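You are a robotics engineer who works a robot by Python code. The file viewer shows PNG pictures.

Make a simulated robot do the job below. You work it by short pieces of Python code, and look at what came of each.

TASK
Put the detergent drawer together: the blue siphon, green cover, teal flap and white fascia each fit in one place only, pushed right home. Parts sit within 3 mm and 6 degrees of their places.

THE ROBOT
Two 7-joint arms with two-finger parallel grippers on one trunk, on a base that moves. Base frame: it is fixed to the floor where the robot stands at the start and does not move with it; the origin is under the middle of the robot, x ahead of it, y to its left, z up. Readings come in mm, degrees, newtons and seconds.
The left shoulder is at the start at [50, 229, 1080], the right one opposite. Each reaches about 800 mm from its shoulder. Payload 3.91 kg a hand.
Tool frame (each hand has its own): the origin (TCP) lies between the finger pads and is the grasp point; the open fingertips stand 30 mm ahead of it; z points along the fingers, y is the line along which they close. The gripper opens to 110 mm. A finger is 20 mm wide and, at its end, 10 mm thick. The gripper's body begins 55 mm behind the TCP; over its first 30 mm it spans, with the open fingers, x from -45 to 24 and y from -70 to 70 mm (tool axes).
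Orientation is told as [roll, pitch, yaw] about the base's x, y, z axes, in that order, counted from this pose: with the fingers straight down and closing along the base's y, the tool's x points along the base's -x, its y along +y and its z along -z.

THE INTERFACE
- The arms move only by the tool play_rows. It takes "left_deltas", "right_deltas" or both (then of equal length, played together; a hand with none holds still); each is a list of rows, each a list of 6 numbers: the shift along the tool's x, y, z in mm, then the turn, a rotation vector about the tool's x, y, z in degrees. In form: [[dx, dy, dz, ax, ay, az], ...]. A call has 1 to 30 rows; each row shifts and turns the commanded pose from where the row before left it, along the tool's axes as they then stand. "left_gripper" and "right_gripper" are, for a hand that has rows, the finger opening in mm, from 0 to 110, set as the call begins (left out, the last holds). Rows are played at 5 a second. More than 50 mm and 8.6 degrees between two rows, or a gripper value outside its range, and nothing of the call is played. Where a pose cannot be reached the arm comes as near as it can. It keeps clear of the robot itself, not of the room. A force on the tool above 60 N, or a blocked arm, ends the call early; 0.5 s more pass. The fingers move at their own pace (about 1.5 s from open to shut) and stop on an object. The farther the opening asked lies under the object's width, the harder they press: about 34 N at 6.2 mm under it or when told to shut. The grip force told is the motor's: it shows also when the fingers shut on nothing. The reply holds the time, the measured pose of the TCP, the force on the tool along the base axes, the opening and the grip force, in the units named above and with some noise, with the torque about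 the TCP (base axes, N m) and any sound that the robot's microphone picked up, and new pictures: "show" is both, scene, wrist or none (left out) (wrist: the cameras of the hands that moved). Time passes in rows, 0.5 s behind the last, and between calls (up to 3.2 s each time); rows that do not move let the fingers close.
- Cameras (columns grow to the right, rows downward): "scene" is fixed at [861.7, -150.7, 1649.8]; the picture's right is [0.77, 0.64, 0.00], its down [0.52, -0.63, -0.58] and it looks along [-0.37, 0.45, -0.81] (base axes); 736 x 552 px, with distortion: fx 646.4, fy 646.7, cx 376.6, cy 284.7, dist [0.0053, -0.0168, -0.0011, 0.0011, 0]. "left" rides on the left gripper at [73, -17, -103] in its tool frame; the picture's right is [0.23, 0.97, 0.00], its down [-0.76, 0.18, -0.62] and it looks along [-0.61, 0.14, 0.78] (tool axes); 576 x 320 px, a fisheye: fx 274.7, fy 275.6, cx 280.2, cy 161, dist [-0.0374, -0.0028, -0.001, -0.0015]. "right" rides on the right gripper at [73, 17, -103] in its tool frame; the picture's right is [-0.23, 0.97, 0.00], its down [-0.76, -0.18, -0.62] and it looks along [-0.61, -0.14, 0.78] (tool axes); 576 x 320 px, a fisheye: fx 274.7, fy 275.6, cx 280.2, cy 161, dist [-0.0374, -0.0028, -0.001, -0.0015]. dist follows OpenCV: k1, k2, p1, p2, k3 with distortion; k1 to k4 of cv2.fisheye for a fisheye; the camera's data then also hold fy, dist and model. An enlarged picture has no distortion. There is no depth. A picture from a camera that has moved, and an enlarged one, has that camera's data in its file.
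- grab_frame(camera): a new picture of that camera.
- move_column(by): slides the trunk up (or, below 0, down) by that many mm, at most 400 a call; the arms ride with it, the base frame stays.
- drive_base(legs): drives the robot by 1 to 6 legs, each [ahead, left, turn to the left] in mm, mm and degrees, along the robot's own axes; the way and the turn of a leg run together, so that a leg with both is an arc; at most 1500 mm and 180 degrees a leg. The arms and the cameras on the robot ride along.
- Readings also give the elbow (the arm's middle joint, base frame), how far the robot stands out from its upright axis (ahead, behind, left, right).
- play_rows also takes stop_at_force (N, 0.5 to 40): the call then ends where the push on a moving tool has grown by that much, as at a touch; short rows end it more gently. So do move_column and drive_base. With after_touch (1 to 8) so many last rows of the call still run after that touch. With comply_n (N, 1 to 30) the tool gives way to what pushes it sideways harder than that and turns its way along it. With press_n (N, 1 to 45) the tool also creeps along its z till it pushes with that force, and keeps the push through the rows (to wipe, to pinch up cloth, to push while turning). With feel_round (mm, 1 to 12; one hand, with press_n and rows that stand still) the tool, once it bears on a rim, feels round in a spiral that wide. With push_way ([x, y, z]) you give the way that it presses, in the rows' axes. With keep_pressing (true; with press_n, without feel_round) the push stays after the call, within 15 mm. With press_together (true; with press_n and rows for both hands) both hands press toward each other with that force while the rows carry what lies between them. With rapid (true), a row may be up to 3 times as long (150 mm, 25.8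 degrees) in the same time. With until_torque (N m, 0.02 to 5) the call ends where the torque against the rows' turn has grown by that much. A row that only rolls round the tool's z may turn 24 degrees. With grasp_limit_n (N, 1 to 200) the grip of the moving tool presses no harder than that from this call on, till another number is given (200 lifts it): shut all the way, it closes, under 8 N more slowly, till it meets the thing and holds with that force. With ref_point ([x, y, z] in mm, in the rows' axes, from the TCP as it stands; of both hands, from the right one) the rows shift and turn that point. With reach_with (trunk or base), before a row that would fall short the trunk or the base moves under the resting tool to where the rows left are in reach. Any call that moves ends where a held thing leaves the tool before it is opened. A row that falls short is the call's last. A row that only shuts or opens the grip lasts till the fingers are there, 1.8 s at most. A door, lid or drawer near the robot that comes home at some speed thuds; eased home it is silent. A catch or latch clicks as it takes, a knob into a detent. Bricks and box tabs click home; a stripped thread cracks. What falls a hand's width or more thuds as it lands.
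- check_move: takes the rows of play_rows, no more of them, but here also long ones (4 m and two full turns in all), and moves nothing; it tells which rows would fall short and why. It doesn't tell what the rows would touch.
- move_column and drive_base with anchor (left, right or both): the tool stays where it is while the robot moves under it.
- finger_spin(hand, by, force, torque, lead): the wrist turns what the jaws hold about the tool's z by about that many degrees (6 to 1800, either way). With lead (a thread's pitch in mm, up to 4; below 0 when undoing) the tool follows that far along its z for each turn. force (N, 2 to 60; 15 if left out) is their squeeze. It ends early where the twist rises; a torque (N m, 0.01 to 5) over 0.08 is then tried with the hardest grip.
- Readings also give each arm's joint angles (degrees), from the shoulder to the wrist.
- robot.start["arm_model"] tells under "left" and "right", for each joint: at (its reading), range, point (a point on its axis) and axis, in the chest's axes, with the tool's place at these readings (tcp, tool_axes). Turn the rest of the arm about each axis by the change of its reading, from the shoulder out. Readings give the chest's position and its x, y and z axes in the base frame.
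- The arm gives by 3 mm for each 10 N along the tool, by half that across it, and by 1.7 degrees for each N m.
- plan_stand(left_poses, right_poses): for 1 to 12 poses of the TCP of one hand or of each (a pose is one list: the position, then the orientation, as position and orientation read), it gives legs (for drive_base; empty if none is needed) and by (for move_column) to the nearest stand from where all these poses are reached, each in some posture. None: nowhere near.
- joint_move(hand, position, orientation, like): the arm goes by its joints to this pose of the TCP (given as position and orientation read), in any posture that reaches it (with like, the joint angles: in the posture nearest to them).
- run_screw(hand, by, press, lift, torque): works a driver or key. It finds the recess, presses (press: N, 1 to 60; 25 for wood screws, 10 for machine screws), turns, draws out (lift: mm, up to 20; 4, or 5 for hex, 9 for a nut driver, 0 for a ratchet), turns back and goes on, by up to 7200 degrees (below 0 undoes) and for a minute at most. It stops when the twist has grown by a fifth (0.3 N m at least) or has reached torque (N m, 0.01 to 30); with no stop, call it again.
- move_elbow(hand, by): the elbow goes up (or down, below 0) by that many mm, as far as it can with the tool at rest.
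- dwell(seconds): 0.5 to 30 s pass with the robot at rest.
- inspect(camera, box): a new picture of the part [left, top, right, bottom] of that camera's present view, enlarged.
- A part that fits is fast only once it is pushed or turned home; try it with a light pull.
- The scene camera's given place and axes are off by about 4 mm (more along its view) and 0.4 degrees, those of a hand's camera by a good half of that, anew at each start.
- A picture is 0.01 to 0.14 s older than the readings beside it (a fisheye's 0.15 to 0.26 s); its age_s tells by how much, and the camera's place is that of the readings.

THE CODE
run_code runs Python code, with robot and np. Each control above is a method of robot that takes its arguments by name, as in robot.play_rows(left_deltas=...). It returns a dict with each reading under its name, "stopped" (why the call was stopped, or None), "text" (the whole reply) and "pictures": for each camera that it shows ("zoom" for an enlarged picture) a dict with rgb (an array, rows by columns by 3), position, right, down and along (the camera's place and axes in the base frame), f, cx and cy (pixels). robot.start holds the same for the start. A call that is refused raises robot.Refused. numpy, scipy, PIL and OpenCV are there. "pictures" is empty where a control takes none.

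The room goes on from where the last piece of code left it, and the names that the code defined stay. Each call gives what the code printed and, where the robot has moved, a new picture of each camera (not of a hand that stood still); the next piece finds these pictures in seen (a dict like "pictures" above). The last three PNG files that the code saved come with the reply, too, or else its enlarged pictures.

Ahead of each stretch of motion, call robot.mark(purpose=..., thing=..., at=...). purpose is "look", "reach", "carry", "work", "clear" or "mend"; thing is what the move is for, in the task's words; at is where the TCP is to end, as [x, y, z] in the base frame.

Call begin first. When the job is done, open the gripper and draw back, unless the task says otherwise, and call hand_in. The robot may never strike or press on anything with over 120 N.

Request:
begin()

```text
The code runs in /workdir/runs/start0.
time: 0.0
left_position: [368.7, 444.0, 1101.4]
left_orientation: [0.0, 0.1, 0.0]
left_ft_force: [-0.1, -1.0, -0.3]
left_torque: [0.03, 0.02, -0.04]
left_opening: 110.0
left_gripper_force: 0.0
left_joint angles: [-4.6, 117.5, 20.0, 95.8, 119.2, -100.3, 14.5]
left_elbow: [82.0, 500.7, 1225.9]
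right_position: [415.8, 10.1, 1095.3]
right_orientation: [0.0, 0.0, 0.0]
right_ft_force: [0.1, -0.3, 0.2]
right_torque: [-0.03, -0.02, 0.01]
right_opening: 110.0
right_gripper_force: 0.2
right_joint angles: [105.1, 8.6, -70.8, 82.9, -76.8, 112.5, -100.5]
right_elbow: [347.0, -253.5, 1167.8]
trunk travel left (down, up): [-300.0, 203.0]
robot x, y, heading: [3.2, -1.2, -0.1]
stands out: [461.0, 295.0, 568.0, 322.0]
chest position: [0.7, 0.6, 1079.3]
chest axes: [[1.0, 0.0, 0.0], [0.0, 1.0, 0.0], [0.0, 0.0, 1.0]]
at 0 s; pictures: scene, right, left
```

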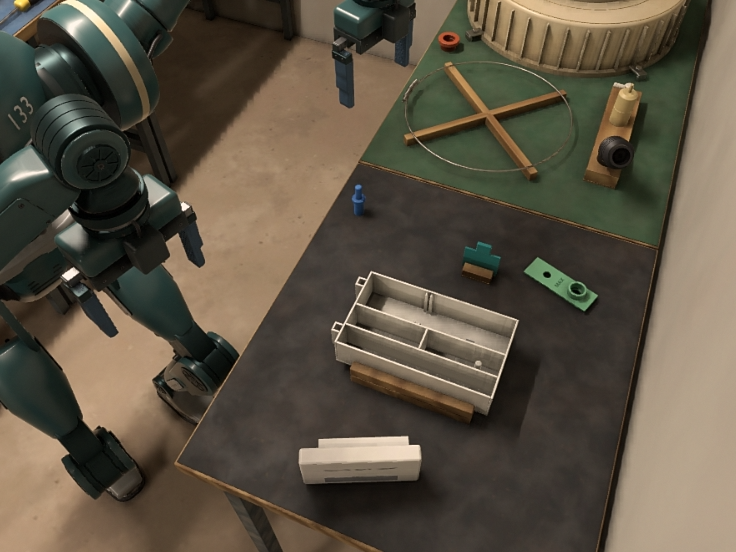

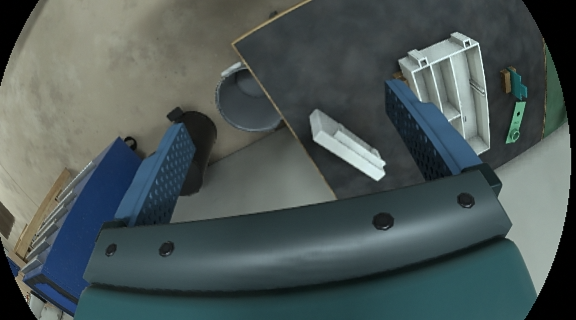

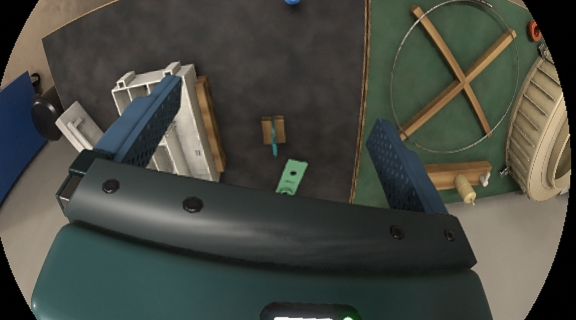

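```python
from PIL import Image
import os
print(robot.start.keys())
for k,v in robot.start['pictures'].items():
    print(k,{kk:(vv if kk!='rgb' else vv.shape) for kk,vv in v.items()})
Z={}
def zoom(cam,box,name):
    r=robot.inspect(camera=cam,box=box)
    p=r['pictures']['zoom']; Z[name]=p
    Image.fromarray(np.asarray(p['rgb']).astype(np.uint8)).save(name+'.png')
    print(name,{kk:(vv if kk!='rgb' else vv.shape) for kk,vv in p.items()})
    return p
zoom('scene',[320,255,540,435],'s_drawer')
zoom('scene',[450,220,610,330],'s_parts')
zoom('scene',[285,410,435,510],'s_fascia')
```

```text
dict_keys(['stopped', 'text', 'time', 'left_position', 'left_orientation', 'left_ft_force', 'left_torque', 'left_opening', 'left_gripper_force', 'left_joint angles', 'left_elbow', 'right_position', 'right_orientation', 'right_ft_force', 'right_torque', 'right_opening', 'right_gripper_force', 'right_joint angles', 'right_elbow', 'trunk travel left (down, up)', 'robot x, y, heading', 'stands out', 'chest position', 'chest axes', 'pictures', 'arm_model'])
scene {'position': array([ 861.7, -150.7, 1649.8]), 'right': array([0.7707, 0.6372, 0.    ]), 'down': array([ 0.5174, -0.6257, -0.5838]), 'along': array([-0.372 ,  0.4499, -0.8119]), 'f': 646.4, 'cx': 376.6, 'cy': 284.7, 'fy': 646.7, 'dist': array([ 0.0053, -0.0168, -0.0011,  0.0011,  0.    ]), 'model': 'radial', 'age_s': 0.045, 'rgb': (552, 736, 3)}
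right {'position': array([ 342.4,   28.4, 1199.6]), 'right': array([ 0.2266,  0.974 , -0.    ]), 'down': array([ 0.7609, -0.1771,  0.6243]), 'along': array([ 0.608 , -0.1415, -0.7812]), 'f': 274.7, 'cx': 280.2, 'cy': 161.0, 'fy': 275.6, 'dist': array([-0.0374, -0.0028, -0.001 , -0.0015]), 'model': 'fisheye', 'age_s': 0.165, 'rgb': (320, 576, 3)}
left {'position': array([ 296.6,  428.7, 1205.1]), 'right': array([-2.286e-01,  9.735e-01,  5.000e-04]), 'down': array([0.7612, 0.1784, 0.6235]), 'along': array([ 0.6069,  0.143 , -0.7818]), 'f': 274.7, 'cx': 280.2, 'cy': 161.0, 'fy': 275.6, 'dist': array([-0.0374, -0.0028, -0.001 , -0.0015]), 'model': 'fisheye', 'age_s': 0.247, 'rgb': (320, 576, 3)}
s_drawer {'position': array([ 861.7, -150.7, 1649.8]), 'right': array([0.7707, 0.6372, 0.    ]), 'down': array([ 0.5174, -0.6257, -0.5838]), 'along': array([-0.372 ,  0.4499, -0.8119]), 'f': 1976.6, 'cx': 205.0, 'cy': 90.6, 'age_s': 0.045, 'rgb': (550, 736, 3)}
s_parts {'position': array([ 861.7, -150.7, 1649.8]), 'right': array([0.7707, 0.6372, 0.    ]), 'down': array([ 0.5174, -0.6257, -0.5838]), 'along': array([-0.372 ,  0.4499, -0.8119]), 'f': 2979.8, 'cx': -338.3, 'cy': 319.5, 'age_s': 0.045, 'rgb': (550, 736, 3)}
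s_fascia {'position': array([ 861.7, -150.7, 1649.8]), 'right': array([0.7707, 0.6372, 0.    ]), 'down': array([ 0.5174, -0.6257, -0.5838]), 'along': array([-0.372 ,  0.4499, -0.8119]), 'f': 3168.5, 'cx': 449.8, 'cy': -584.5, 'age_s': 0.045, 'rgb': (550, 736, 3)}
at 0 s; pictures: s_drawer.png, s_parts.png, s_fascia.png
```

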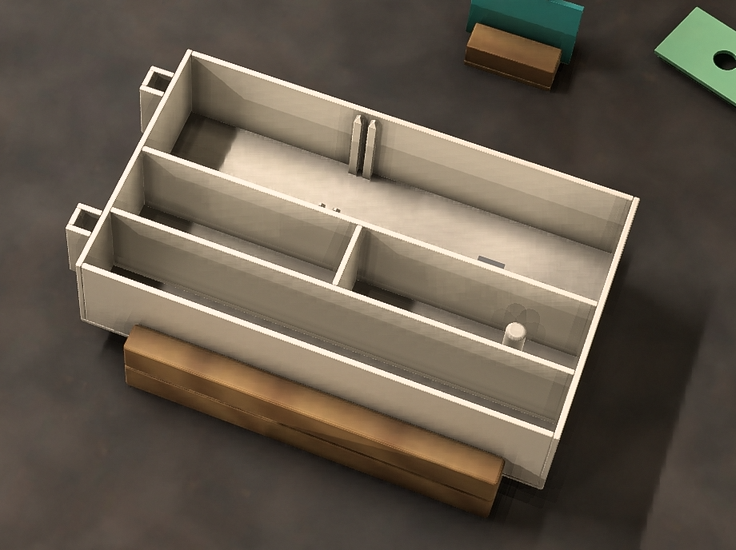

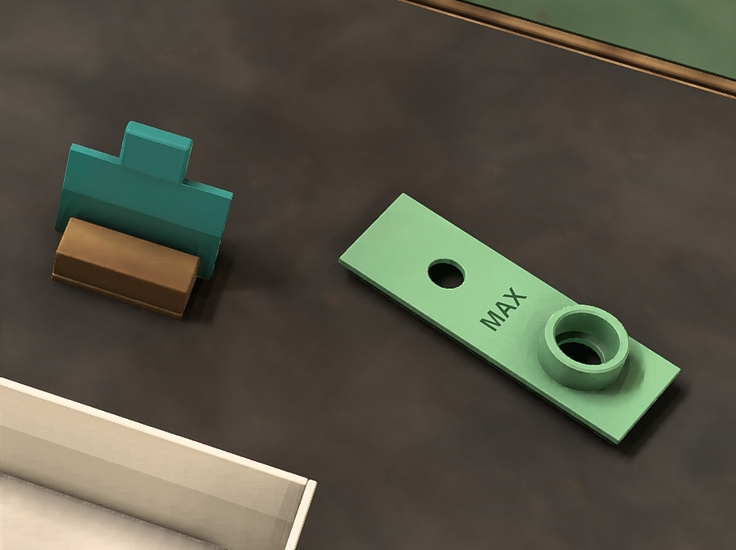

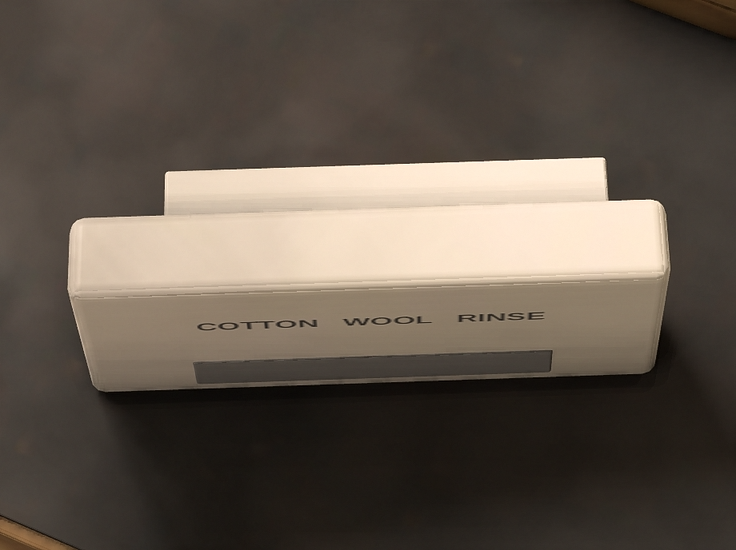

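```python
zoom('right',[295,95,400,190],'r_fascia')
zoom('right',[385,20,540,165],'r_drawer')
zoom('scene',[335,175,385,225],'s_siphon')
```

```text
r_fascia {'position': array([ 342.4,   28.4, 1199.6]), 'right': array([ 0.2266,  0.974 , -0.    ]), 'down': array([ 0.7609, -0.1771,  0.6243]), 'along': array([ 0.608 , -0.1415, -0.7812]), 'f': 1347.7, 'cx': -73.1, 'cy': 389.4, 'age_s': 0.165, 'rgb': (576, 576, 3)}
r_drawer {'position': array([ 342.4,   28.4, 1199.6]), 'right': array([ 0.2266,  0.974 , -0.    ]), 'down': array([ 0.7609, -0.1771,  0.6243]), 'along': array([ 0.608 , -0.1415, -0.7812]), 'f': 265.7, 'cx': 6.0, 'cy': 569.7, 'age_s': 0.165, 'rgb': (576, 576, 3)}
s_siphon {'position': array([ 861.7, -150.7, 1649.8]), 'right': array([0.7707, 0.6372, 0.    ]), 'down': array([ 0.5174, -0.6257, -0.5838]), 'along': array([-0.372 ,  0.4499, -0.8119]), 'f': 7124.2, 'cx': 550.8, 'cy': 1207.3, 'age_s': 0.045, 'rgb': (550, 736, 3)}
at 0 s; pictures: r_fascia.png, r_drawer.png, s_siphon.png
```

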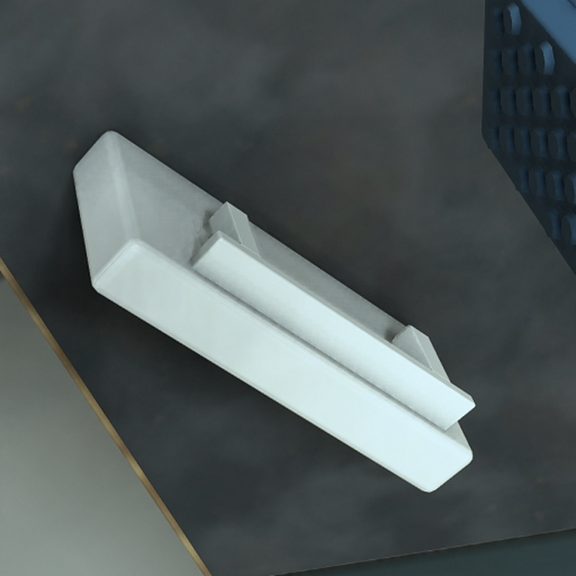

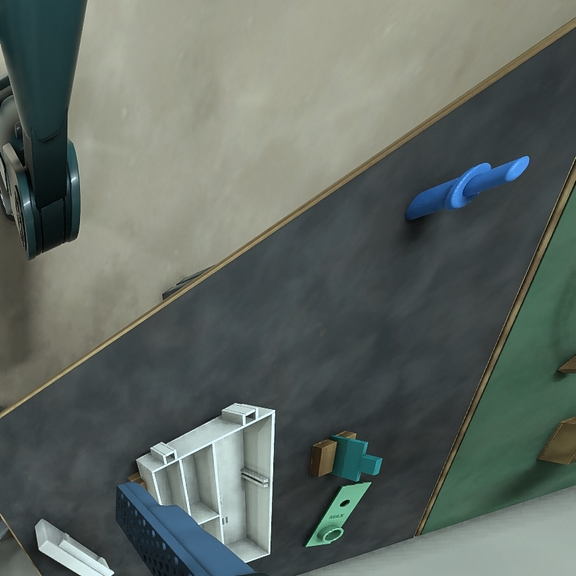

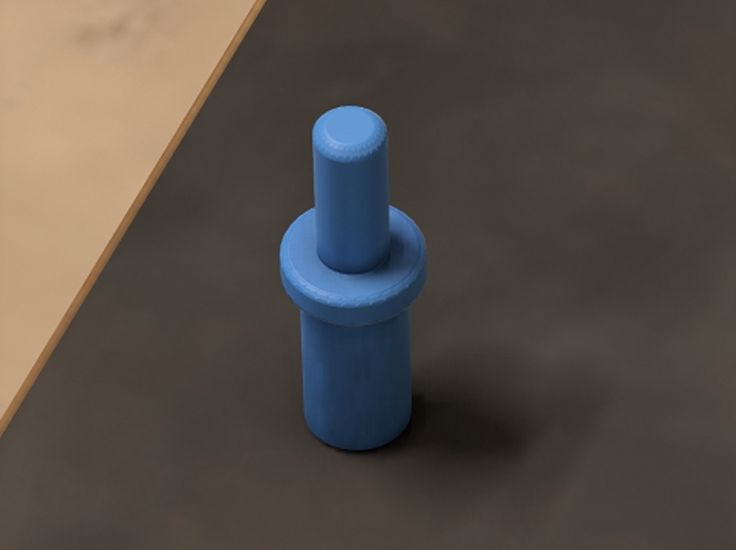

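```python
zoom('left',[100,50,240,190],'l_drawer')
zoom('left',[240,105,330,200],'l_parts')
zoom('left',[250,0,330,40],'l_siphon')
```

```text
l_drawer {'position': array([ 296.6,  428.7, 1205.1]), 'right': array([-2.286e-01,  9.735e-01,  5.000e-04]), 'down': array([0.7612, 0.1784, 0.6235]), 'along': array([ 0.6069,  0.143 , -0.7818]), 'f': 810.1, 'cx': 696.0, 'cy': 450.0, 'age_s': 0.247, 'rgb': (576, 576, 3)}
l_parts {'position': array([ 296.6,  428.7, 1205.1]), 'right': array([-2.286e-01,  9.735e-01,  5.000e-04]), 'down': array([0.7612, 0.1784, 0.6235]), 'along': array([ 0.6069,  0.143 , -0.7818]), 'f': 1630.6, 'cx': 258.0, 'cy': 340.5, 'age_s': 0.247, 'rgb': (576, 576, 3)}
l_siphon {'position': array([ 296.6,  428.7, 1205.1]), 'right': array([-2.286e-01,  9.735e-01,  5.000e-04]), 'down': array([0.7612, 0.1784, 0.6235]), 'along': array([ 0.6069,  0.143 , -0.7818]), 'f': 1698.1, 'cx': 216.0, 'cy': 1270.5, 'age_s': 0.247, 'rgb': (576, 576, 3)}
at 0 s; pictures: l_drawer.png, l_parts.png, l_siphon.png
```

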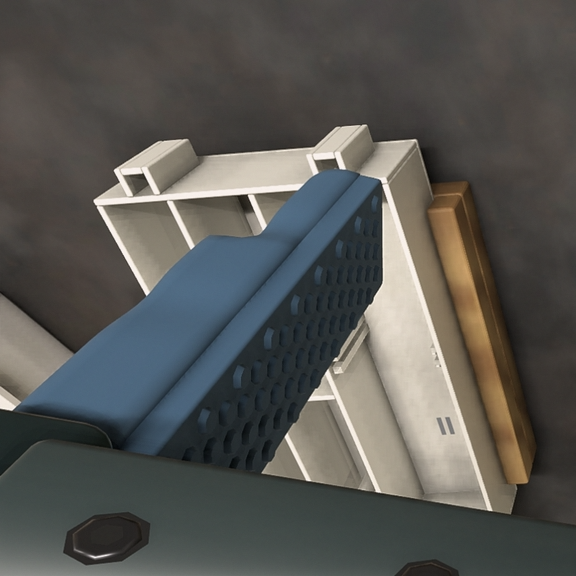

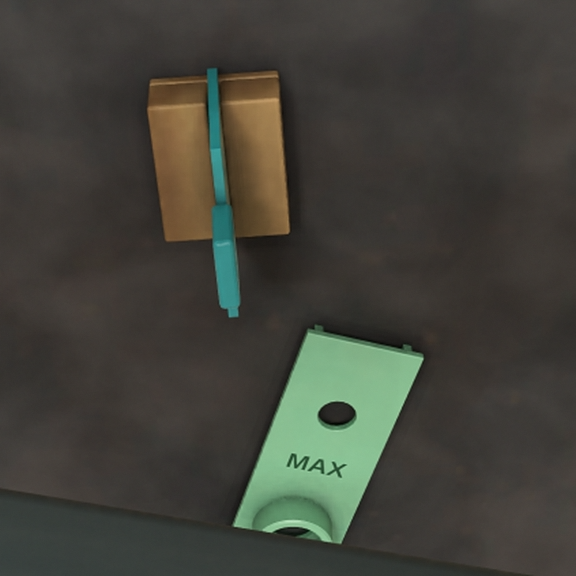

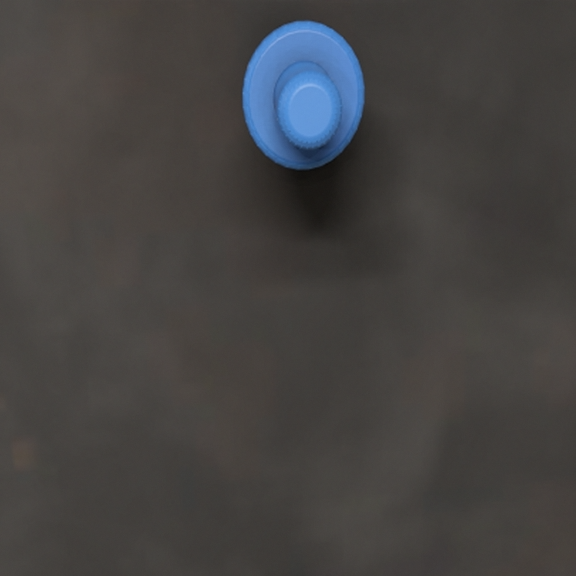

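```python
import cv2, pickle
from scipy.spatial.transform import Rotation as Rot
from scipy.optimize import least_squares
np.set_printoptions(precision=2,suppress=True,linewidth=150)
def axes(p):
    R=np.array([p['right'],p['down'],p['along']],float).T
    U,S,Vt=np.linalg.svd(R); return U@Vt
def ray(p,u,v):
    f=p['f']; fy=p.get('fy',f)
    K=np.array([[f,0,p['cx']],[0,fy,p['cy']],[0,0,1.]])
    pt=np.array([[[u,v]]],float)
    m=p.get('model')
    if m=='fisheye': x,y=cv2.fisheye.undistortPoints(pt,K,np.array(p['dist'],float))[0,0]
    elif m=='radial': x,y=cv2.undistortPoints(pt,K,np.array(p['dist'],float))[0,0]
    else: x,y=(u-p['cx'])/f,(v-p['cy'])/fy
    d=axes(p)@np.array([x,y,1.]); return np.array(p['position'],float),d/np.linalg.norm(d)
def proj(p,X):
    X=np.atleast_2d(np.array(X,float)); c=(X-p['position'])@axes(p)
    f=p['f']; fy=p.get('fy',f)
    K=np.array([[f,0,p['cx']],[0,fy,p['cy']],[0,0,1.]])
    m=p.get('model')
    if m=='fisheye': return cv2.fisheye.projectPoints(c[None],np.zeros(3),np.zeros(3),K,np.array(p['dist'],float))[0][0]
    if m=='radial': return cv2.projectPoints(c,np.zeros(3),np.zeros(3),K,np.array(p['dist'],float))[0][:,0]
    return np.c_[c[:,0]/c[:,2]*f+p['cx'],c[:,1]/c[:,2]*fy+p['cy']]
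def onz(p,u,v,z):
    o,d=ray(p,u,v); return o+d*(z-o[2])/d[2]
def tri(*obs):
    A=np.zeros((3,3));b=np.zeros(3);rs=[]
    for p,u,v in obs:
        if isinstance(p,str): p=Z[p]
        o,d=ray(p,u,v); M=np.eye(3)-np.outer(d,d); A+=M;b+=M@o; rs.append((o,M))
    X=np.linalg.solve(A,b)
    return X,np.array([np.linalg.norm(M@(X-o)) for o,M in rs])
def zoom(cam,box,name,quiet=True):
    r=robot.inspect(camera=cam,box=[int(round(b)) for b in box])
    p=r['pictures']['zoom']; Z[name]=p
    Image.fromarray(np.asarray(p['rgb']).astype(np.uint8)).save(name+'.png')
    return p
print('drawer FL top', tri(('s_drawer',190,51),('r_drawer',274,410),('l_drawer',385,181)))
print('drawer FR top', tri(('s_drawer',77,264),('r_drawer',138,462),('l_drawer',95,201)))
print('drawer BL top', tri(('s_drawer',638,199),('r_drawer',270,554)))
print('siphon top', tri(('s_siphon',349,130),('l_siphon',310,109),('r_drawer',519,168)))
print('cover c1', tri(('s_parts',403,194),('l_parts',424,355),('r_drawer',371,482)))
print('cover c2', tri(('s_parts',339,261),('l_parts',309,330)))
print('cover hole', tri(('s_parts',446,273),('l_parts',337,414),('r_drawer',345,503)))
print('flap top', tri(('s_parts',161,131),('l_parts',227,273)))
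print('fascia',tri(('s_fascia',165,172),('r_fascia',219,232)),tri(('s_fascia',605,158),('r_fascia',475,403)))
zoom('scene',[325,262,425,362],'s_d1')
zoom('scene',[400,280,480,360],'s_d2')
zoom('scene',[440,310,530,420],'s_d3')
```

```text
drawer FL top (array([462.69, 320.78, 834.49]), array([5.04, 5.43, 0.9 ]))
drawer FR top (array([500.74, 183.52, 824.8 ]), array([3.94, 9.06, 6.76]))
drawer BL top (array([690.89, 391.86, 835.98]), array([6.18, 6.18]))
siphon top (array([321.06, 452.38, 828.54]), array([5.3 , 1.56, 5.09]))
cover c1 (array([632.11, 567.08, 767.57]), array([5.53, 2.25, 6.52]))
cover c2 (array([632.12, 525.05, 760.6 ]), array([1.23, 1.23]))
cover hole (array([664.13, 544.51, 768.57]), array([5.62, 2.08, 6.64]))
flap top (array([568.73, 483.52, 825.79]), array([0.19, 0.19]))
fascia (array([587.85,  63.45, 828.95]), array([4.17, 4.17])) (array([677.58, 143.39, 830.91]), array([5.05, 5.05]))
at 0 s; pictures: s_d1.png, s_d2.png, s_d3.png
```

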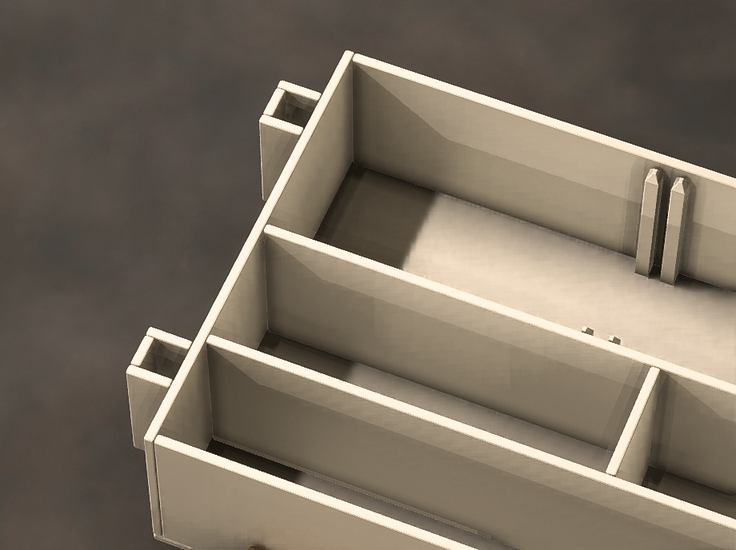

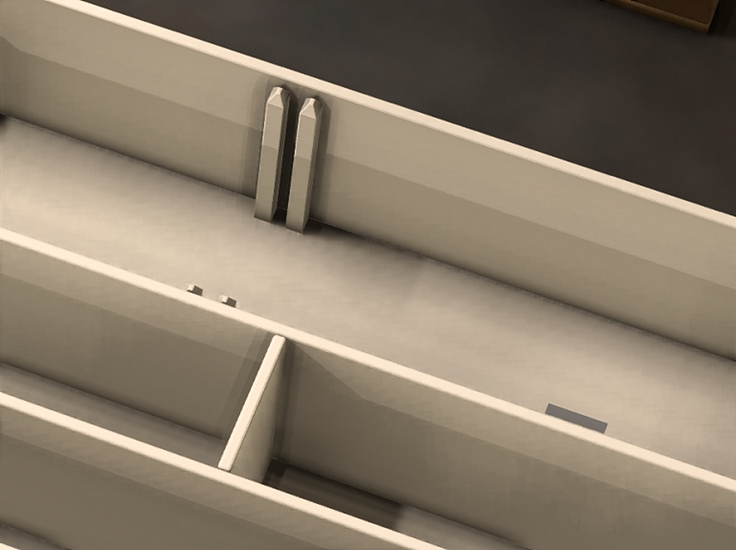

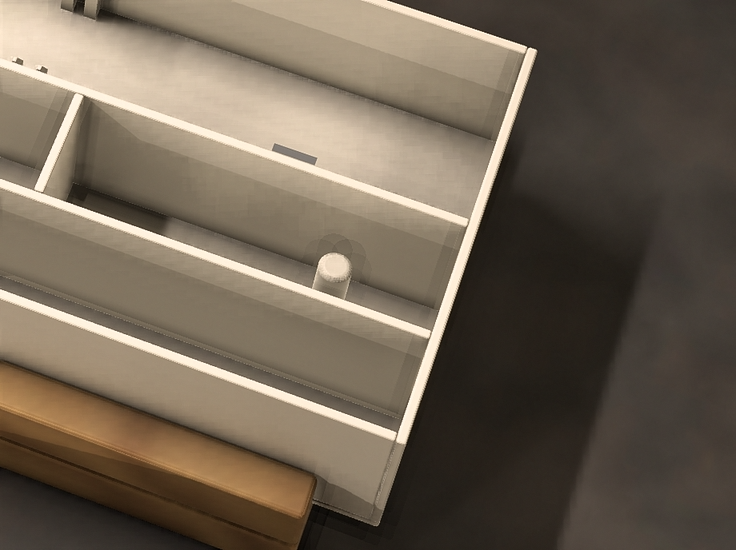

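```python
import json
print(json.dumps(robot.start['arm_model'],default=lambda a:np.round(a,3).tolist()))
S0=robot.start['pictures']['scene']
for uv in [(176,463),(360,162),(658,249),(380,551),(598,551)]:
    print(uv,onz(S0,*uv,760))
zoom('right',[398,28,478,108],'r_d1')
zoom('right',[440,85,500,160],'r_d2')
zoom('right',[490,60,540,150],'r_p1')
```

```text
{"left": {"at": [-4.64, 117.5, 20.02, 95.75, 119.24, -100.33, 14.5], "range": [[-66.0, 170.0], [-23.0, 147.0], [-147.0, 147.0], [2.0, 144.0], [-164.0, 164.0], [-115.0, 115.0], [-172.0, 172.0]], "point": [[50.0, 164.6, 0.0], [50.0, 229.0, 0.0], [53.5, 311.5, 42.8], [80.8, 500.8, 147.2], [174.9, 494.5, 174.0], [369.2, 444.3, 210.6], [369.2, 444.3, 155.6]], "axis": [[0.0, -1.0, 0.0], [0.9967, 0.0, -0.0809], [-0.0373, -0.887, -0.4602], [0.2738, 0.4338, -0.8584], [-0.9525, 0.2462, -0.1794], [-0.2502, -0.9682, -0.0001], [-0.0001, 0.0, 1.0]], "slides": [false, false, false, false, false, false, false], "tcp": [369.2, 444.3, 20.6], "tool_axes": [[-1.0, -0.0001, -0.0001], [-0.0001, 1.0, 0.0], [0.0001, 0.0, -1.0]]}, "right": {"at": [105.06, 8.56, -70.84, 82.89, -76.78, 112.49, -100.48], "range": [[-66.0, 170.0], [-23.0, 147.0], [-147.0, 147.0], [2.0, 144.0], [-164.0, 164.0], [-115.0, 115.0], [-172.0, 172.0]], "point": [[50.0, -164.6, 0.0], [50.0, -229.0, 0.0], [138.8, -242.8, 23.9], [347.0, -256.5, 86.7], [382.0, -174.5, 127.7], [416.3, 10.8, 205.7], [416.3, 10.8, 150.7]], "axis": [[0.0, -1.0, 0.0], [0.2599, 0.0, -0.9656], [0.9549, -0.1488, 0.257], [-0.2926, -0.3245, 0.8995], [0.1683, 0.9085, 0.3825], [-0.9833, 0.1821, 0.0001], [-0.0001, 0.0001, -1.0]], "slides": [false, false, false, false, false, false, false], "tcp": [416.3, 10.8, 15.7], "tool_axes": [[-1.0, 0.0001, 0.0001], [0.0001, 1.0, 0.0001], [-0.0001, 0.0001, -1.0]]}}
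(176, 463) [433.17 -78.39 760.  ]
(360, 162) [240.06 549.95 760.  ]
(658, 249) [786.89 717.76 760.  ]
(380, 551) [730.8   14.36 760.  ]
(598, 551) [950.42 196.02 760.  ]
at 0 s; pictures: r_d1.png, r_d2.png, r_p1.png
```

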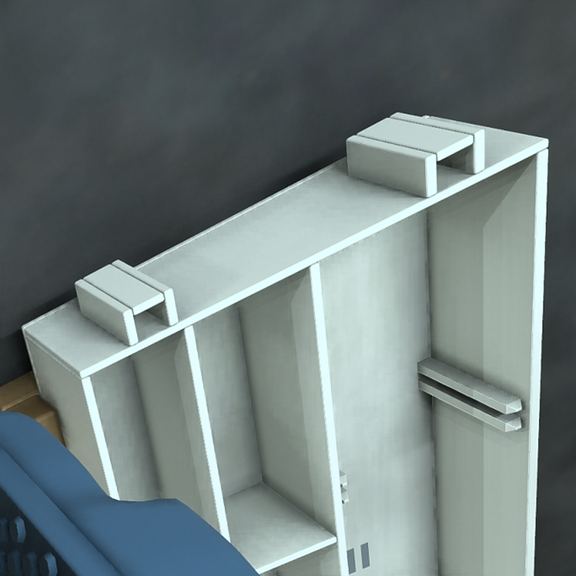

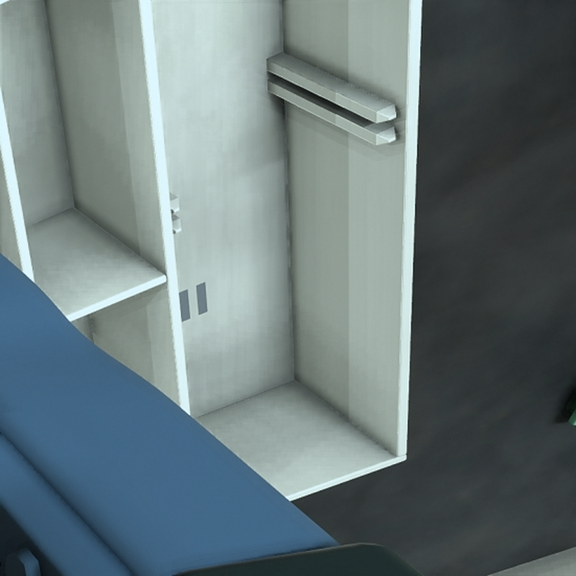

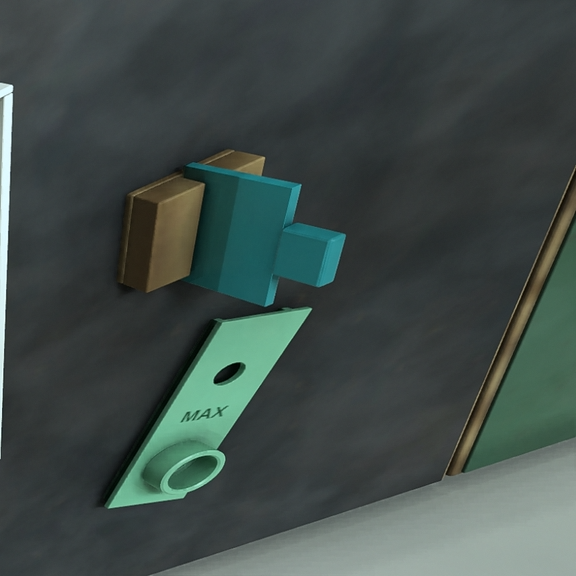

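```python
zoom('scene',[518,250,605,318],'s_cover')
zoom('scene',[455,235,510,290],'s_flap')
zoom('left',[108,58,198,108],'l_d1')
```

```text
at 0 s; pictures: s_cover.png, s_flap.png, l_d1.png
```

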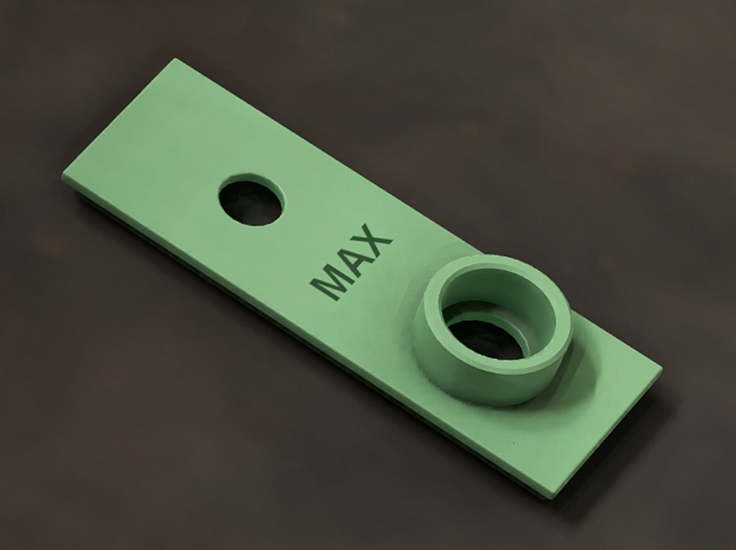

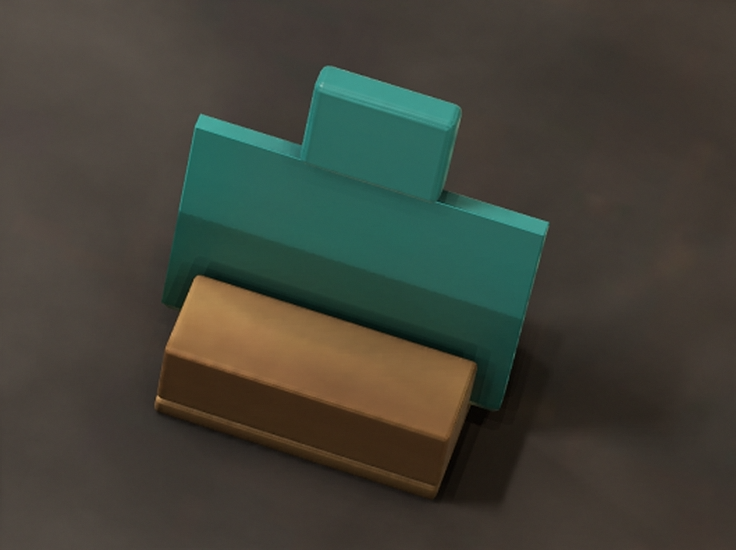

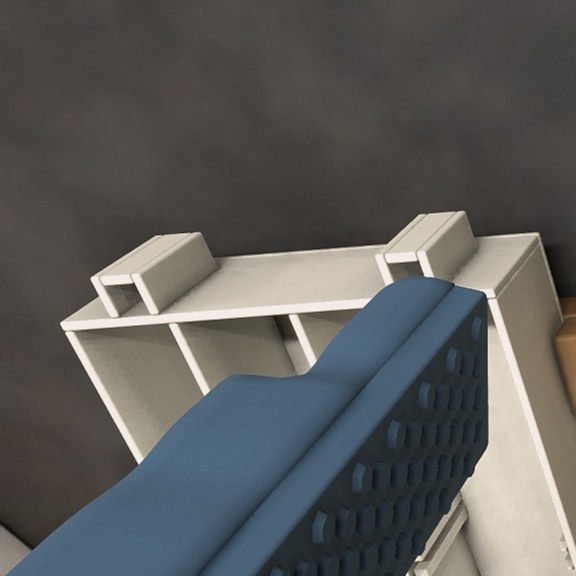

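```python
CAM={}  # picture name -> camera
def camof(n): return {'s':'s','l':'l','r':'r'}[n[0]]
P0=dict(
 # drawer
 dx=482,dy=252,dth=17,L=240,W=142,zt=828,zb=770, sa=14,sbo=58,sbi=37,szt=815,szb=778,
 # cover
 cx=690,cy=555,cth=3,cL=122,cW=42,cz=766,ch=-25,cc=35,ccz=780,
 # flap
 fx=570,fy=484,fth=12,fW=60,fT=3,fz=805,ftz=825,ftW=24,ftT=6,fzb=762,
 # siphon
 px=321,py=452,pz=828,zT=760,
 # fascia
 ax=645,ay=90,ath=42,aW=160,aT=24,az=835,abW=120,abD=16,abz=830,
)
for c in 'slr':
    for k in ['tx','ty','tz','rx','ry','rz']: P0[c+'_'+k]=0.
PRI={}
for k,s in zip(['tx','ty','tz','rx','ry','rz'],[3,3,5,.35,.35,.35]):
    PRI['s_'+k]=(0,s); PRI['l_'+k]=(0,s*.6); PRI['r_'+k]=(0,s*.6)
def corr(p,c,P):
    R=axes(p); q=dict(p)
    q['position']=np.array(p['position'],float)+R@np.array([P[c+'_tx'],P[c+'_ty'],P[c+'_tz']])
    R2=R@Rot.from_rotvec(np.radians([P[c+'_rx'],P[c+'_ry'],P[c+'_rz']])).as_matrix()
    q['right'],q['down'],q['along']=R2.T
    return q
def fr(x,y,th,a,b,z):
    t=np.radians(th); return np.array([x+a*np.cos(t)-b*np.sin(t),y+a*np.sin(t)+b*np.cos(t),z])
def env(P):
    e=dict(P)
    e['D']=lambda a,b,z: fr(P['dx'],P['dy'],P['dth'],a,b,z)
    e['C']=lambda a,b,z: fr(P['cx'],P['cy'],P['cth'],a,b,z)
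    e['F']=lambda a,b,z: fr(P['fx'],P['fy'],P['fth'],a,b,z)
    e['A']=lambda a,b,z: fr(P['ax'],P['ay'],P['ath'],a,b,z)
    e['V']=lambda *a: np.array(a,float)
    return e
OBS=[]
def add(expr,*o,s=1.5):
    for n,u,v in o: OBS.append((expr,compile(expr,'e','eval'),n,u,v,s))
add('D(0,W/2,zt)',('s_d1',347,51),('r_d1',548,138),('l_d1',492,291))
add('D(0,-W/2,zt)',('s_d1',145,438),('r_d1',80,371),('l_d1',61,323))
add('D(L,W/2,zt)',('s_d3',537,49),('r_d2',406,460))
add('D(L,-W/2,zt)',('s_d3',405,445))
add('D(0,W/2,zb)',('r_d1',425,116),('l_d1',538,233))
add('D(0,-W/2,zb)',('s_d1',153,538),('r_d1',22,327))
add('D(L,-W/2,zb)',('s_d3',379,526))
add('D(-sa,sbo,szt)',('s_d1',281,81),('r_d1',485,129),('l_d1',424,250))
add('D(-sa,sbi,szt)',('s_d1',260,118),('r_d1',436,153),('l_d1',376,254))
add('D(-sa,-sbi,szt)',('s_d1',150,328),('r_d1',172,288),('l_d1',139,272))
add('D(-sa,-sbo,szt)',('s_d1',126,369),('r_d1',130,309),('l_d1',91,277))
add('D(-sa,sbo,szb)',('r_d1',395,113),('l_d1',466,211))
add('D(-sa,sbi,szb)',('r_d1',347,138),('l_d1',420,214))
add('D(-sa,-sbi,szb)',('r_d1',118,260),('l_d1',201,232))
add('D(-sa,-sbo,szb)',('r_d1',75,282),('l_d1',157,235))
add('C(-cL/2,cW/2,cz)',('s_cover',175,58),('l_parts',424,355),('r_p1',312,308))
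add('C(-cL/2,-cW/2,cz)',('s_cover',61,176),('l_parts',309,331),('r_p1',221,321))
add('C(cL/2,cW/2,cz)',('s_cover',663,368))
add('C(cL/2,-cW/2,cz)',('s_cover',553,495),('r_p1',108,507))
add('C(ch,0,cz)',('s_cover',252,199.5),('l_parts',337,415),('r_p1',229.5,373.5))
add('C(cc,0,ccz)',('s_cover',498,313),('r_p1',193,471))
add('F(-fW/2,-fT/2,fz)',('s_flap',196,126),('r_p1',294,183),('l_parts',211,149))
add('F(-fW/2,fT/2,fz)',('s_flap',201,114),('r_p1',302,185),('l_parts',221,149))
add('F(fW/2,-fT/2,fz)',('s_flap',545,236),('r_p1',267,306),('l_parts',229,317))
add('F(fW/2,fT/2,fz)',('s_flap',549,223),('r_p1',274,305),('l_parts',238.5,317))
add('F(0,0,ftz)',('s_flap',390,96),('l_parts',228,274),('r_p1',333,259),s=2.5)
add('F(-fW/2,-fT/2,fzb)',('s_flap',162,304),('l_parts',207,69))
add('F(fW/2,-fT/2,fzb)',('s_flap',499,411))
add('V(px,py,pz)',('s_siphon',349,128),('l_siphon',310,110),('r_drawer',519,168))
add('A(-abW/2,aT/2+abD,abz)',('s_fascia',165,172),('r_fascia',220,232))
add('A(abW/2,aT/2+abD,abz)',('s_fascia',605,157),('r_fascia',475,403))
add('A(-aW/2,aT/2,az)',('s_fascia',72,219),('r_fascia',134,238),s=3)
add('A(aW/2,aT/2,az)',('s_fascia',663,200),('r_fascia',474,457),s=3)
add('A(-aW/2,-aT/2,az)',('s_fascia',69,295),('r_fascia',93,287),s=3)
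add('A(aW/2,-aT/2,az)',('s_fascia',670,271),('r_fascia',430,493),s=3)
add('A(-aW/2,-aT/2,zT)',('s_fascia',92,393),('r_fascia',72,169),s=3)
add('A(aW/2,-aT/2,zT)',('s_fascia',657,373),s=3)
add('A(-aW/2,aT/2,zT)',('r_fascia',110,129),s=3)
def fit(P,obs=None,verbose=True,fixed=(),thr=3):
    obs=OBS if obs is None else obs
    keys=[k for k in P if k not in fixed]
    names=sorted({o[2] for o in obs})
    def res(x,det=False):
        Q=dict(P); Q.update(zip(keys,x)); e=env(Q)
        out=np.zeros((len(obs),2))
        for n in names:
            idx=[i for i,o in enumerate(obs) if o[2]==n]
            pc=corr(Z[n],camof(n),Q)
            if n+'_x' in Q: pc['position']=pc['position']+np.array([Q[n+'_x'],Q[n+'_y'],Q[n+'_z']])
            X=np.array([eval(obs[i][1],e) for i in idx])
            out[idx]=proj(pc,X)-np.array([obs[i][3:5] for i in idx])
        if det: return out
        r=(out/np.array([o[5] for o in obs])[:,None]).ravel()
        return np.r_[r,[(Q[k]-m)/s for k,(m,s) in PRI.items() if k in Q],[(Q[k]-P[k])/300 for k in keys]]
    sol=least_squares(res,[P[k] for k in keys],loss='soft_l1',f_scale=2.)
    Q=dict(P); Q.update(zip(keys,map(float,sol.x)))
    sd=np.sqrt(np.diag(np.linalg.pinv(sol.jac.T@sol.jac)))
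    out=res(sol.x,True)
    if verbose:
        print('; '.join(f'{k}={Q[k]:.2f}±{s:.1f}' for k,s in zip(keys,sd)))
        print('rms',np.sqrt((out**2).mean()))
        for o,r in zip(obs,out):
            if np.linalg.norm(r)>thr: print('  ',o[0],o[2],r)
    return Q
P=fit(P0)
```

```text
dx=481.52±1.9; dy=256.51±1.6; dth=17.44±0.1; L=239.01±1.3; W=139.29±0.8; zt=836.19±3.0; zb=782.49±3.2; sa=13.28±0.2; sbo=52.33±0.3; sbi=37.77±0.3; szt=836.73±3.0; szb=796.67±3.2; cx=688.68±2.7; cy=545.37±2.5; cth=-2.52±0.2; cL=119.56±0.7; cW=42.30±0.4; cz=770.66±3.5; ch=-26.34±0.4; cc=29.86±0.4; ccz=783.36±3.4; fx=566.33±2.3; fy=484.61±2.1; fth=17.41±0.3; fW=60.04±0.4; fT=2.91±0.2; fz=813.93±3.2; ftz=833.94±3.1; ftW=24.00±300.0; ftT=6.00±300.0; fzb=765.78±3.4; px=320.19±1.9; py=454.77±2.0; pz=829.89±3.2; zT=761.72±3.5; ax=643.99±2.4; ay=85.24±1.9; ath=41.71±0.2; aW=159.08±1.2; aT=20.68±0.7; az=836.33±3.0; abW=119.29±1.4; abD=14.93±0.6; abz=833.46±3.0; s_tx=-0.27±2.3; s_ty=-2.77±2.6; s_tz=4.11±4.1; s_rx=0.28±0.1; s_ry=0.10±0.1; s_rz=-0.29±0.1; l_tx=0.97±1.8; l_ty=1.86±1.6; l_tz=-0.99±2.2; l_rx=-0.02±0.1; l_ry=0.16±0.1; l_rz=0.16±0.1; r_tx=-2.17±1.8; r_ty=-0.65±1.5; r_tz=4.66±2.3; r_rx=0.32±0.1; r_ry=0.13±0.1; r_rz=0.10±0.1
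rms 2.307720088425683
   D(-sa,sbi,szt) r_d1 [-5.71  3.27]
   D(-sa,-sbo,szt) r_d1 [-3.1   2.19]
   F(-fW/2,-fT/2,fz) r_p1 [-0.37  4.31]
   F(0,0,ftz) l_parts [-4.29  2.53]
   F(-fW/2,-fT/2,fzb) l_parts [ 6.09 -3.77]
   A(-abW/2,aT/2+abD,abz) s_fascia [-11.33  -2.45]
   A(-abW/2,aT/2+abD,abz) r_fascia [-4.05  0.22]
   A(abW/2,aT/2+abD,abz) s_fascia [-11.59  -0.79]
   A(abW/2,aT/2+abD,abz) r_fascia [-3.51 -0.65]
   A(-aW/2,aT/2,az) s_fascia [5.16 1.55]
   A(-aW/2,aT/2,az) r_fascia [3.67 1.2 ]
   A(aW/2,aT/2,az) s_fascia [8.22 2.32]
   A(aW/2,aT/2,az) r_fascia [4.91 2.33]
   A(-aW/2,-aT/2,az) s_fascia [5.39 0.77]
   A(-aW/2,-aT/2,az) r_fascia [ 2.32 -2.67]
   A(aW/2,-aT/2,az) s_fascia [7.07 5.94]
   A(aW/2,-aT/2,az) r_fascia [4.22 1.47]
   A(-aW/2,-aT/2,zT) s_fascia [ 6.55 -1.32]
   A(aW/2,-aT/2,zT) s_fascia [3.65 0.72]
at 0 s; pictures: none, as the robot has not moved
```

```python
zoom('right',[305,105,355,155],'r_f1')
zoom('right',[345,135,395,185],'r_f2')
zoom('left',[50,92,110,160],'l_f1')
```

```text
at 0 s; pictures: r_f1.png, r_f2.png, l_f1.png
```

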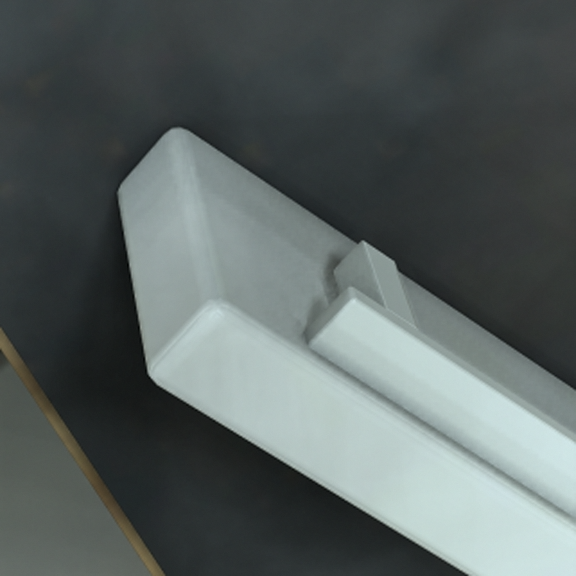

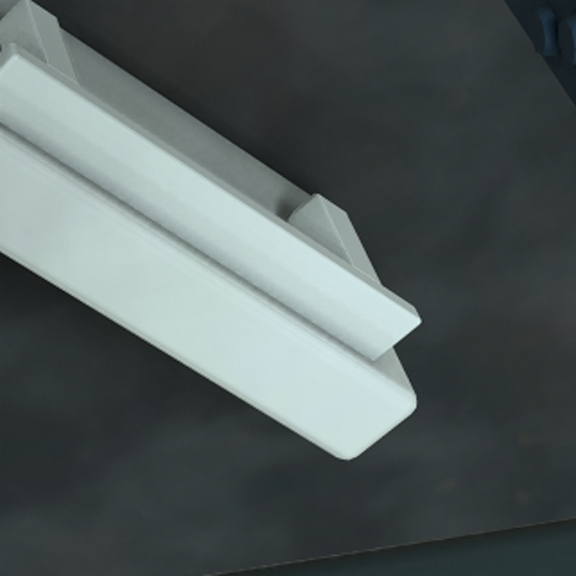

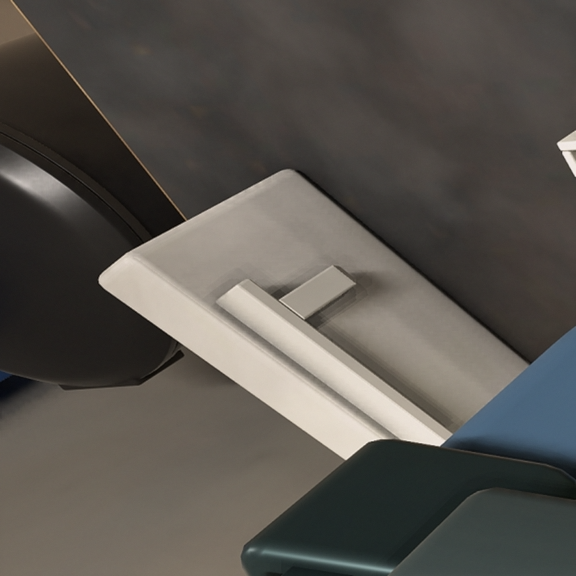

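```python
OBS[:]=[o for o in OBS if not o[0].startswith('A(')]
P.update(ao=4,pg1=-41,pg2=49,pgw=9,pgb=14,pgf=6,pgz=800,abT=4, fr_=1.)
add('A(ao-abW/2,aT/2+abD,abz)',('s_fascia',165,172),('r_f1',352,289),('l_f1',241,282),s=2)
add('A(ao+abW/2,aT/2+abD,abz)',('s_fascia',605,157),('r_f2',422,321),s=2)
add('A(ao-abW/2,aT/2,abz)',('r_f1',307,345),('l_f1',216,302),s=2)
add('A(ao+abW/2,aT/2,abz)',('r_f2',374,360),s=2)
add('A(ao-abW/2,aT/2+abD,abz-abT)',('l_f1',247,278),s=2)
add('A(ao+abW/2,aT/2+abD,abz-abT)',('r_f2',414,307),s=2)
add('A(pg1-pgw/2,aT/2+pgb,pgz)',('r_f1',362,240),('l_f1',334,265),s=2)
add('A(pg1+pgw/2,aT/2+pgb,pgz)',('r_f1',394,263),('l_f1',357,284),s=2)
add('A(pg1-pgw/2,aT/2+pgf,pgz)',('r_f1',335,268),s=2)
add('A(pg2-pgw/2,aT/2+pgb,pgz)',('r_f2',318,194),s=2)
add('A(pg2+pgw/2,aT/2+pgb,pgz)',('r_f2',346,213),s=2)
add('A(pg2-pgw/2,aT/2+pgf,pgz)',('r_f2',288,219),s=2)
# body corners: extrapolated sharp corners
add('A(-aW/2,aT/2,az)',('s_fascia',70,219),('r_f1',217,297),('l_f1',130,251),s=3)
add('A(aW/2,aT/2,az)',('s_fascia',664,199),('r_f2',421,405),s=3)
add('A(-aW/2,-aT/2,az)',('s_fascia',67,296),('r_f1',147,378),('l_f1',95,280),s=3)
add('A(aW/2,-aT/2,az)',('s_fascia',672,270),('r_f2',346,463),s=3)
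add('A(-aW/2,-aT/2,zT)',('s_fascia',92,394),('r_f1',116,190),s=3)
add('A(aW/2,-aT/2,zT)',('s_fascia',657,373),s=3)
add('A(-aW/2,aT/2,zT)',('r_f1',177,122),('l_f1',291,166),s=3)
del P['fr_']
# drawer inner
P.update(b1=4,b2=-37,ad=118,spa=207,spb=-16,spz=820,ra1=90,ra2=97,rb=64,rz=830,wt=2.5)
add('D(wt,b1,zt)',('s_d1',267,229),('r_d1',314,264),('l_d1',294,315))
add('D(wt,b2,zt)',('s_d1',210,340),('r_d1',189,328),('l_d1',173,324))
add('D(L-wt,b1,zt)',('s_d3',466,222))
add('D(L-wt,b2,zt)',('s_d3',429,334))
add('D(ad,b1-wt/2,zt)',('s_d3',79,96),('s_d2',280,338),('r_d2',165,278),('r_d1',336,540))
add('D(ad,b2+wt/2,zt)',('s_d3',39,190),('s_d2',225,469))
add('D(ra1,rb,rz)',('s_d2',279,89),('r_d2',395,111),('r_d1',521,406),s=2.5)
add('D(ra2,rb,rz)',('s_d2',312,100),('r_d2',394,134),('r_d1',520,423),s=2.5)
add('D(spa,(b1+b2)/2,spz)',('s_d3',334,266))
P['wt']=2.4; del P['spb']
P=fit(P,fixed=('wt','ftW','ftT'),thr=4)
```

```text
dx=481.35±1.9; dy=256.30±1.5; dth=17.43±0.1; L=237.78±1.3; W=139.11±0.7; zt=837.20±2.8; zb=783.49±3.0; sa=13.59±0.2; sbo=52.24±0.3; sbi=37.69±0.2; szt=837.76±2.8; szb=797.84±2.9; cx=687.76±2.7; cy=544.36±2.3; cth=-2.56±0.2; cL=119.32±0.7; cW=42.19±0.4; cz=771.71±3.2; ch=-26.28±0.4; cc=29.80±0.4; ccz=784.39±3.2; fx=565.68±2.2; fy=483.81±2.0; fth=17.38±0.2; fW=59.92±0.4; fT=2.91±0.2; fz=814.93±3.0; ftz=834.89±2.9; fzb=766.92±3.2; px=320.04±1.9; py=454.07±1.9; pz=831.07±3.1; zT=764.74±3.2; ax=641.96±2.3; ay=84.11±1.8; ath=41.84±0.2; aW=158.09±1.0; aT=21.61±0.4; az=838.67±2.8; abW=119.35±0.8; abD=14.16±0.4; abz=833.28±2.8; s_tx=-0.30±2.2; s_ty=-2.24±2.5; s_tz=5.27±4.0; s_rx=0.35±0.1; s_ry=0.06±0.1; s_rz=-0.26±0.1; l_tx=0.60±1.7; l_ty=1.80±1.6; l_tz=-1.28±2.1; l_rx=-0.02±0.1; l_ry=0.12±0.1; l_rz=0.15±0.1; r_tx=-1.60±1.7; r_ty=-0.66±1.5; r_tz=3.81±2.1; r_rx=0.27±0.1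; r_ry=0.08±0.1; r_rz=0.04±0.1; ao=4.92±0.3; pg1=-39.56±0.5; pg2=50.15±0.7; pgw=9.31±0.4; pgb=13.49±0.4; pgf=4.95±0.5; pgz=801.13±3.0; abT=4.19±0.6; b1=3.84±0.2; b2=-34.34±0.3; ad=117.47±0.6; spa=203.02±1.2; spz=822.40±3.0; ra1=94.62±0.7; ra2=102.39±0.7; rb=65.78±0.6; rz=834.29±2.9
rms 1.4543131700699843
   D(-sa,sbi,szt) r_d1 [-6.03  3.42]
   D(-sa,-sbo,szt) r_d1 [-3.57  2.13]
   F(-fW/2,-fT/2,fz) r_p1 [-0.32  4.5 ]
   F(0,0,ftz) l_parts [-4.29  2.45]
   F(-fW/2,-fT/2,fzb) l_parts [ 6.25 -3.76]
   A(ao-abW/2,aT/2+abD,abz) r_f1 [1.63 4.99]
   A(-aW/2,-aT/2,az) r_f1 [-1.19 -4.08]
   A(aW/2,-aT/2,az) s_fascia [-1.9   5.93]
at 0 s; pictures: none, as the robot has not moved
```

```python
e=env(P); D,C,F,A=e['D'],e['C'],e['F'],e['A']
def cp(n): return corr(Z[n],camof(n),P)
ps=cp('s_siphon')
for z in [765,770,795,800,802,805,807,810,831]:
    print(z,proj(ps,[P['px'],P['py'],z]))
def circ(pic,c,r,n=60):
    t=np.linspace(0,2*np.pi,n); return proj(pic,np.c_[c[0]+r*np.cos(t),c[1]+r*np.sin(t),np.full(n,c[2])])
def overlay(name,polys,out,sc=1,col=(255,0,0),crop=None):
    im=np.asarray(Z[name]['rgb']).astype(np.uint8).copy()
    im=cv2.resize(im,None,fx=sc,fy=sc,interpolation=cv2.INTER_CUBIC)
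    for pl in polys:
        pts=((np.asarray(pl)+.5)*sc-.5)
        cv2.polylines(im,[np.round(pts*16).astype(np.int32)],False,col,1,cv2.LINE_AA,4)
    if crop: im=im[int(crop[1]*sc):int(crop[3]*sc),int(crop[0]*sc):int(crop[2]*sc)]
    Image.fromarray(im).save(out+'.png')
x,y=P['px'],P['py']
overlay('s_siphon',[circ(ps,(x,y,765),9),circ(ps,(x,y,802),12),circ(ps,(x,y,807),12),circ(ps,(x,y,807),6),circ(ps,(x,y,831),6)],'o1',2,crop=(200,60,500,480))
pc=cp('s_cover')
overlay('s_cover',[circ(pc,C(P['ch'],0,P['cz']),7),circ(pc,C(P['cc'],0,P['ccz']),12),circ(pc,C(P['cc'],0,P['ccz']),15),circ(pc,C(P['cc'],0,P['cz']),10),circ(pc,C(P['cc'],0,P['cz']),15)],'o2',2,crop=(200,140,620,440))
zoom('scene',[326,268,376,342],'s_sock')
th=P['dth']; bm=(P['b1']+P['b2'])/2
L=[list(D(203,bm,866))+[0,0,th-90],list(D(203,bm,930))+[0,0,th-90],list(C(P['cc'],0,803))+[0,0,P['cth']],list(C(P['cc'],0,900))+[0,0,P['cth']],list(D(147,bm,872))+[0,0,th-180],list(F(0,0,848))+[0,0,th],list(D(98.5,36,868))+[0,0,th-90]]
Rr=[list(A(5,7,860))+[0,0,P['ath']],list(D(-18,0,868))+[0,0,th-90]]
L=[[float(v) for v in l] for l in L];Rr=[[float(v) for v in l] for l in Rr]
print(robot.plan_stand(left_poses=L,right_poses=Rr)['text'])
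print(robot.plan_stand(left_poses=L)['text'])
```

```text
765 [[356.23 410.31]]
770 [[355.67 389.87]]
795 [[352.83 285.53]]
800 [[352.25 264.23]]
802 [[352.02 255.66]]
805 [[351.67 242.77]]
807 [[351.43 234.15]]
810 [[351.08 221.17]]
831 [[348.56 128.76]]
legs: [[150.0, 150.0, 0.0]]
by: 0.0
legs: [[150.0, 150.0, 0.0], [0.0, 0.0, -15.0]]
by: 0.0
at 0 s; pictures: scene, o1.png, o2.png, s_sock.png
```

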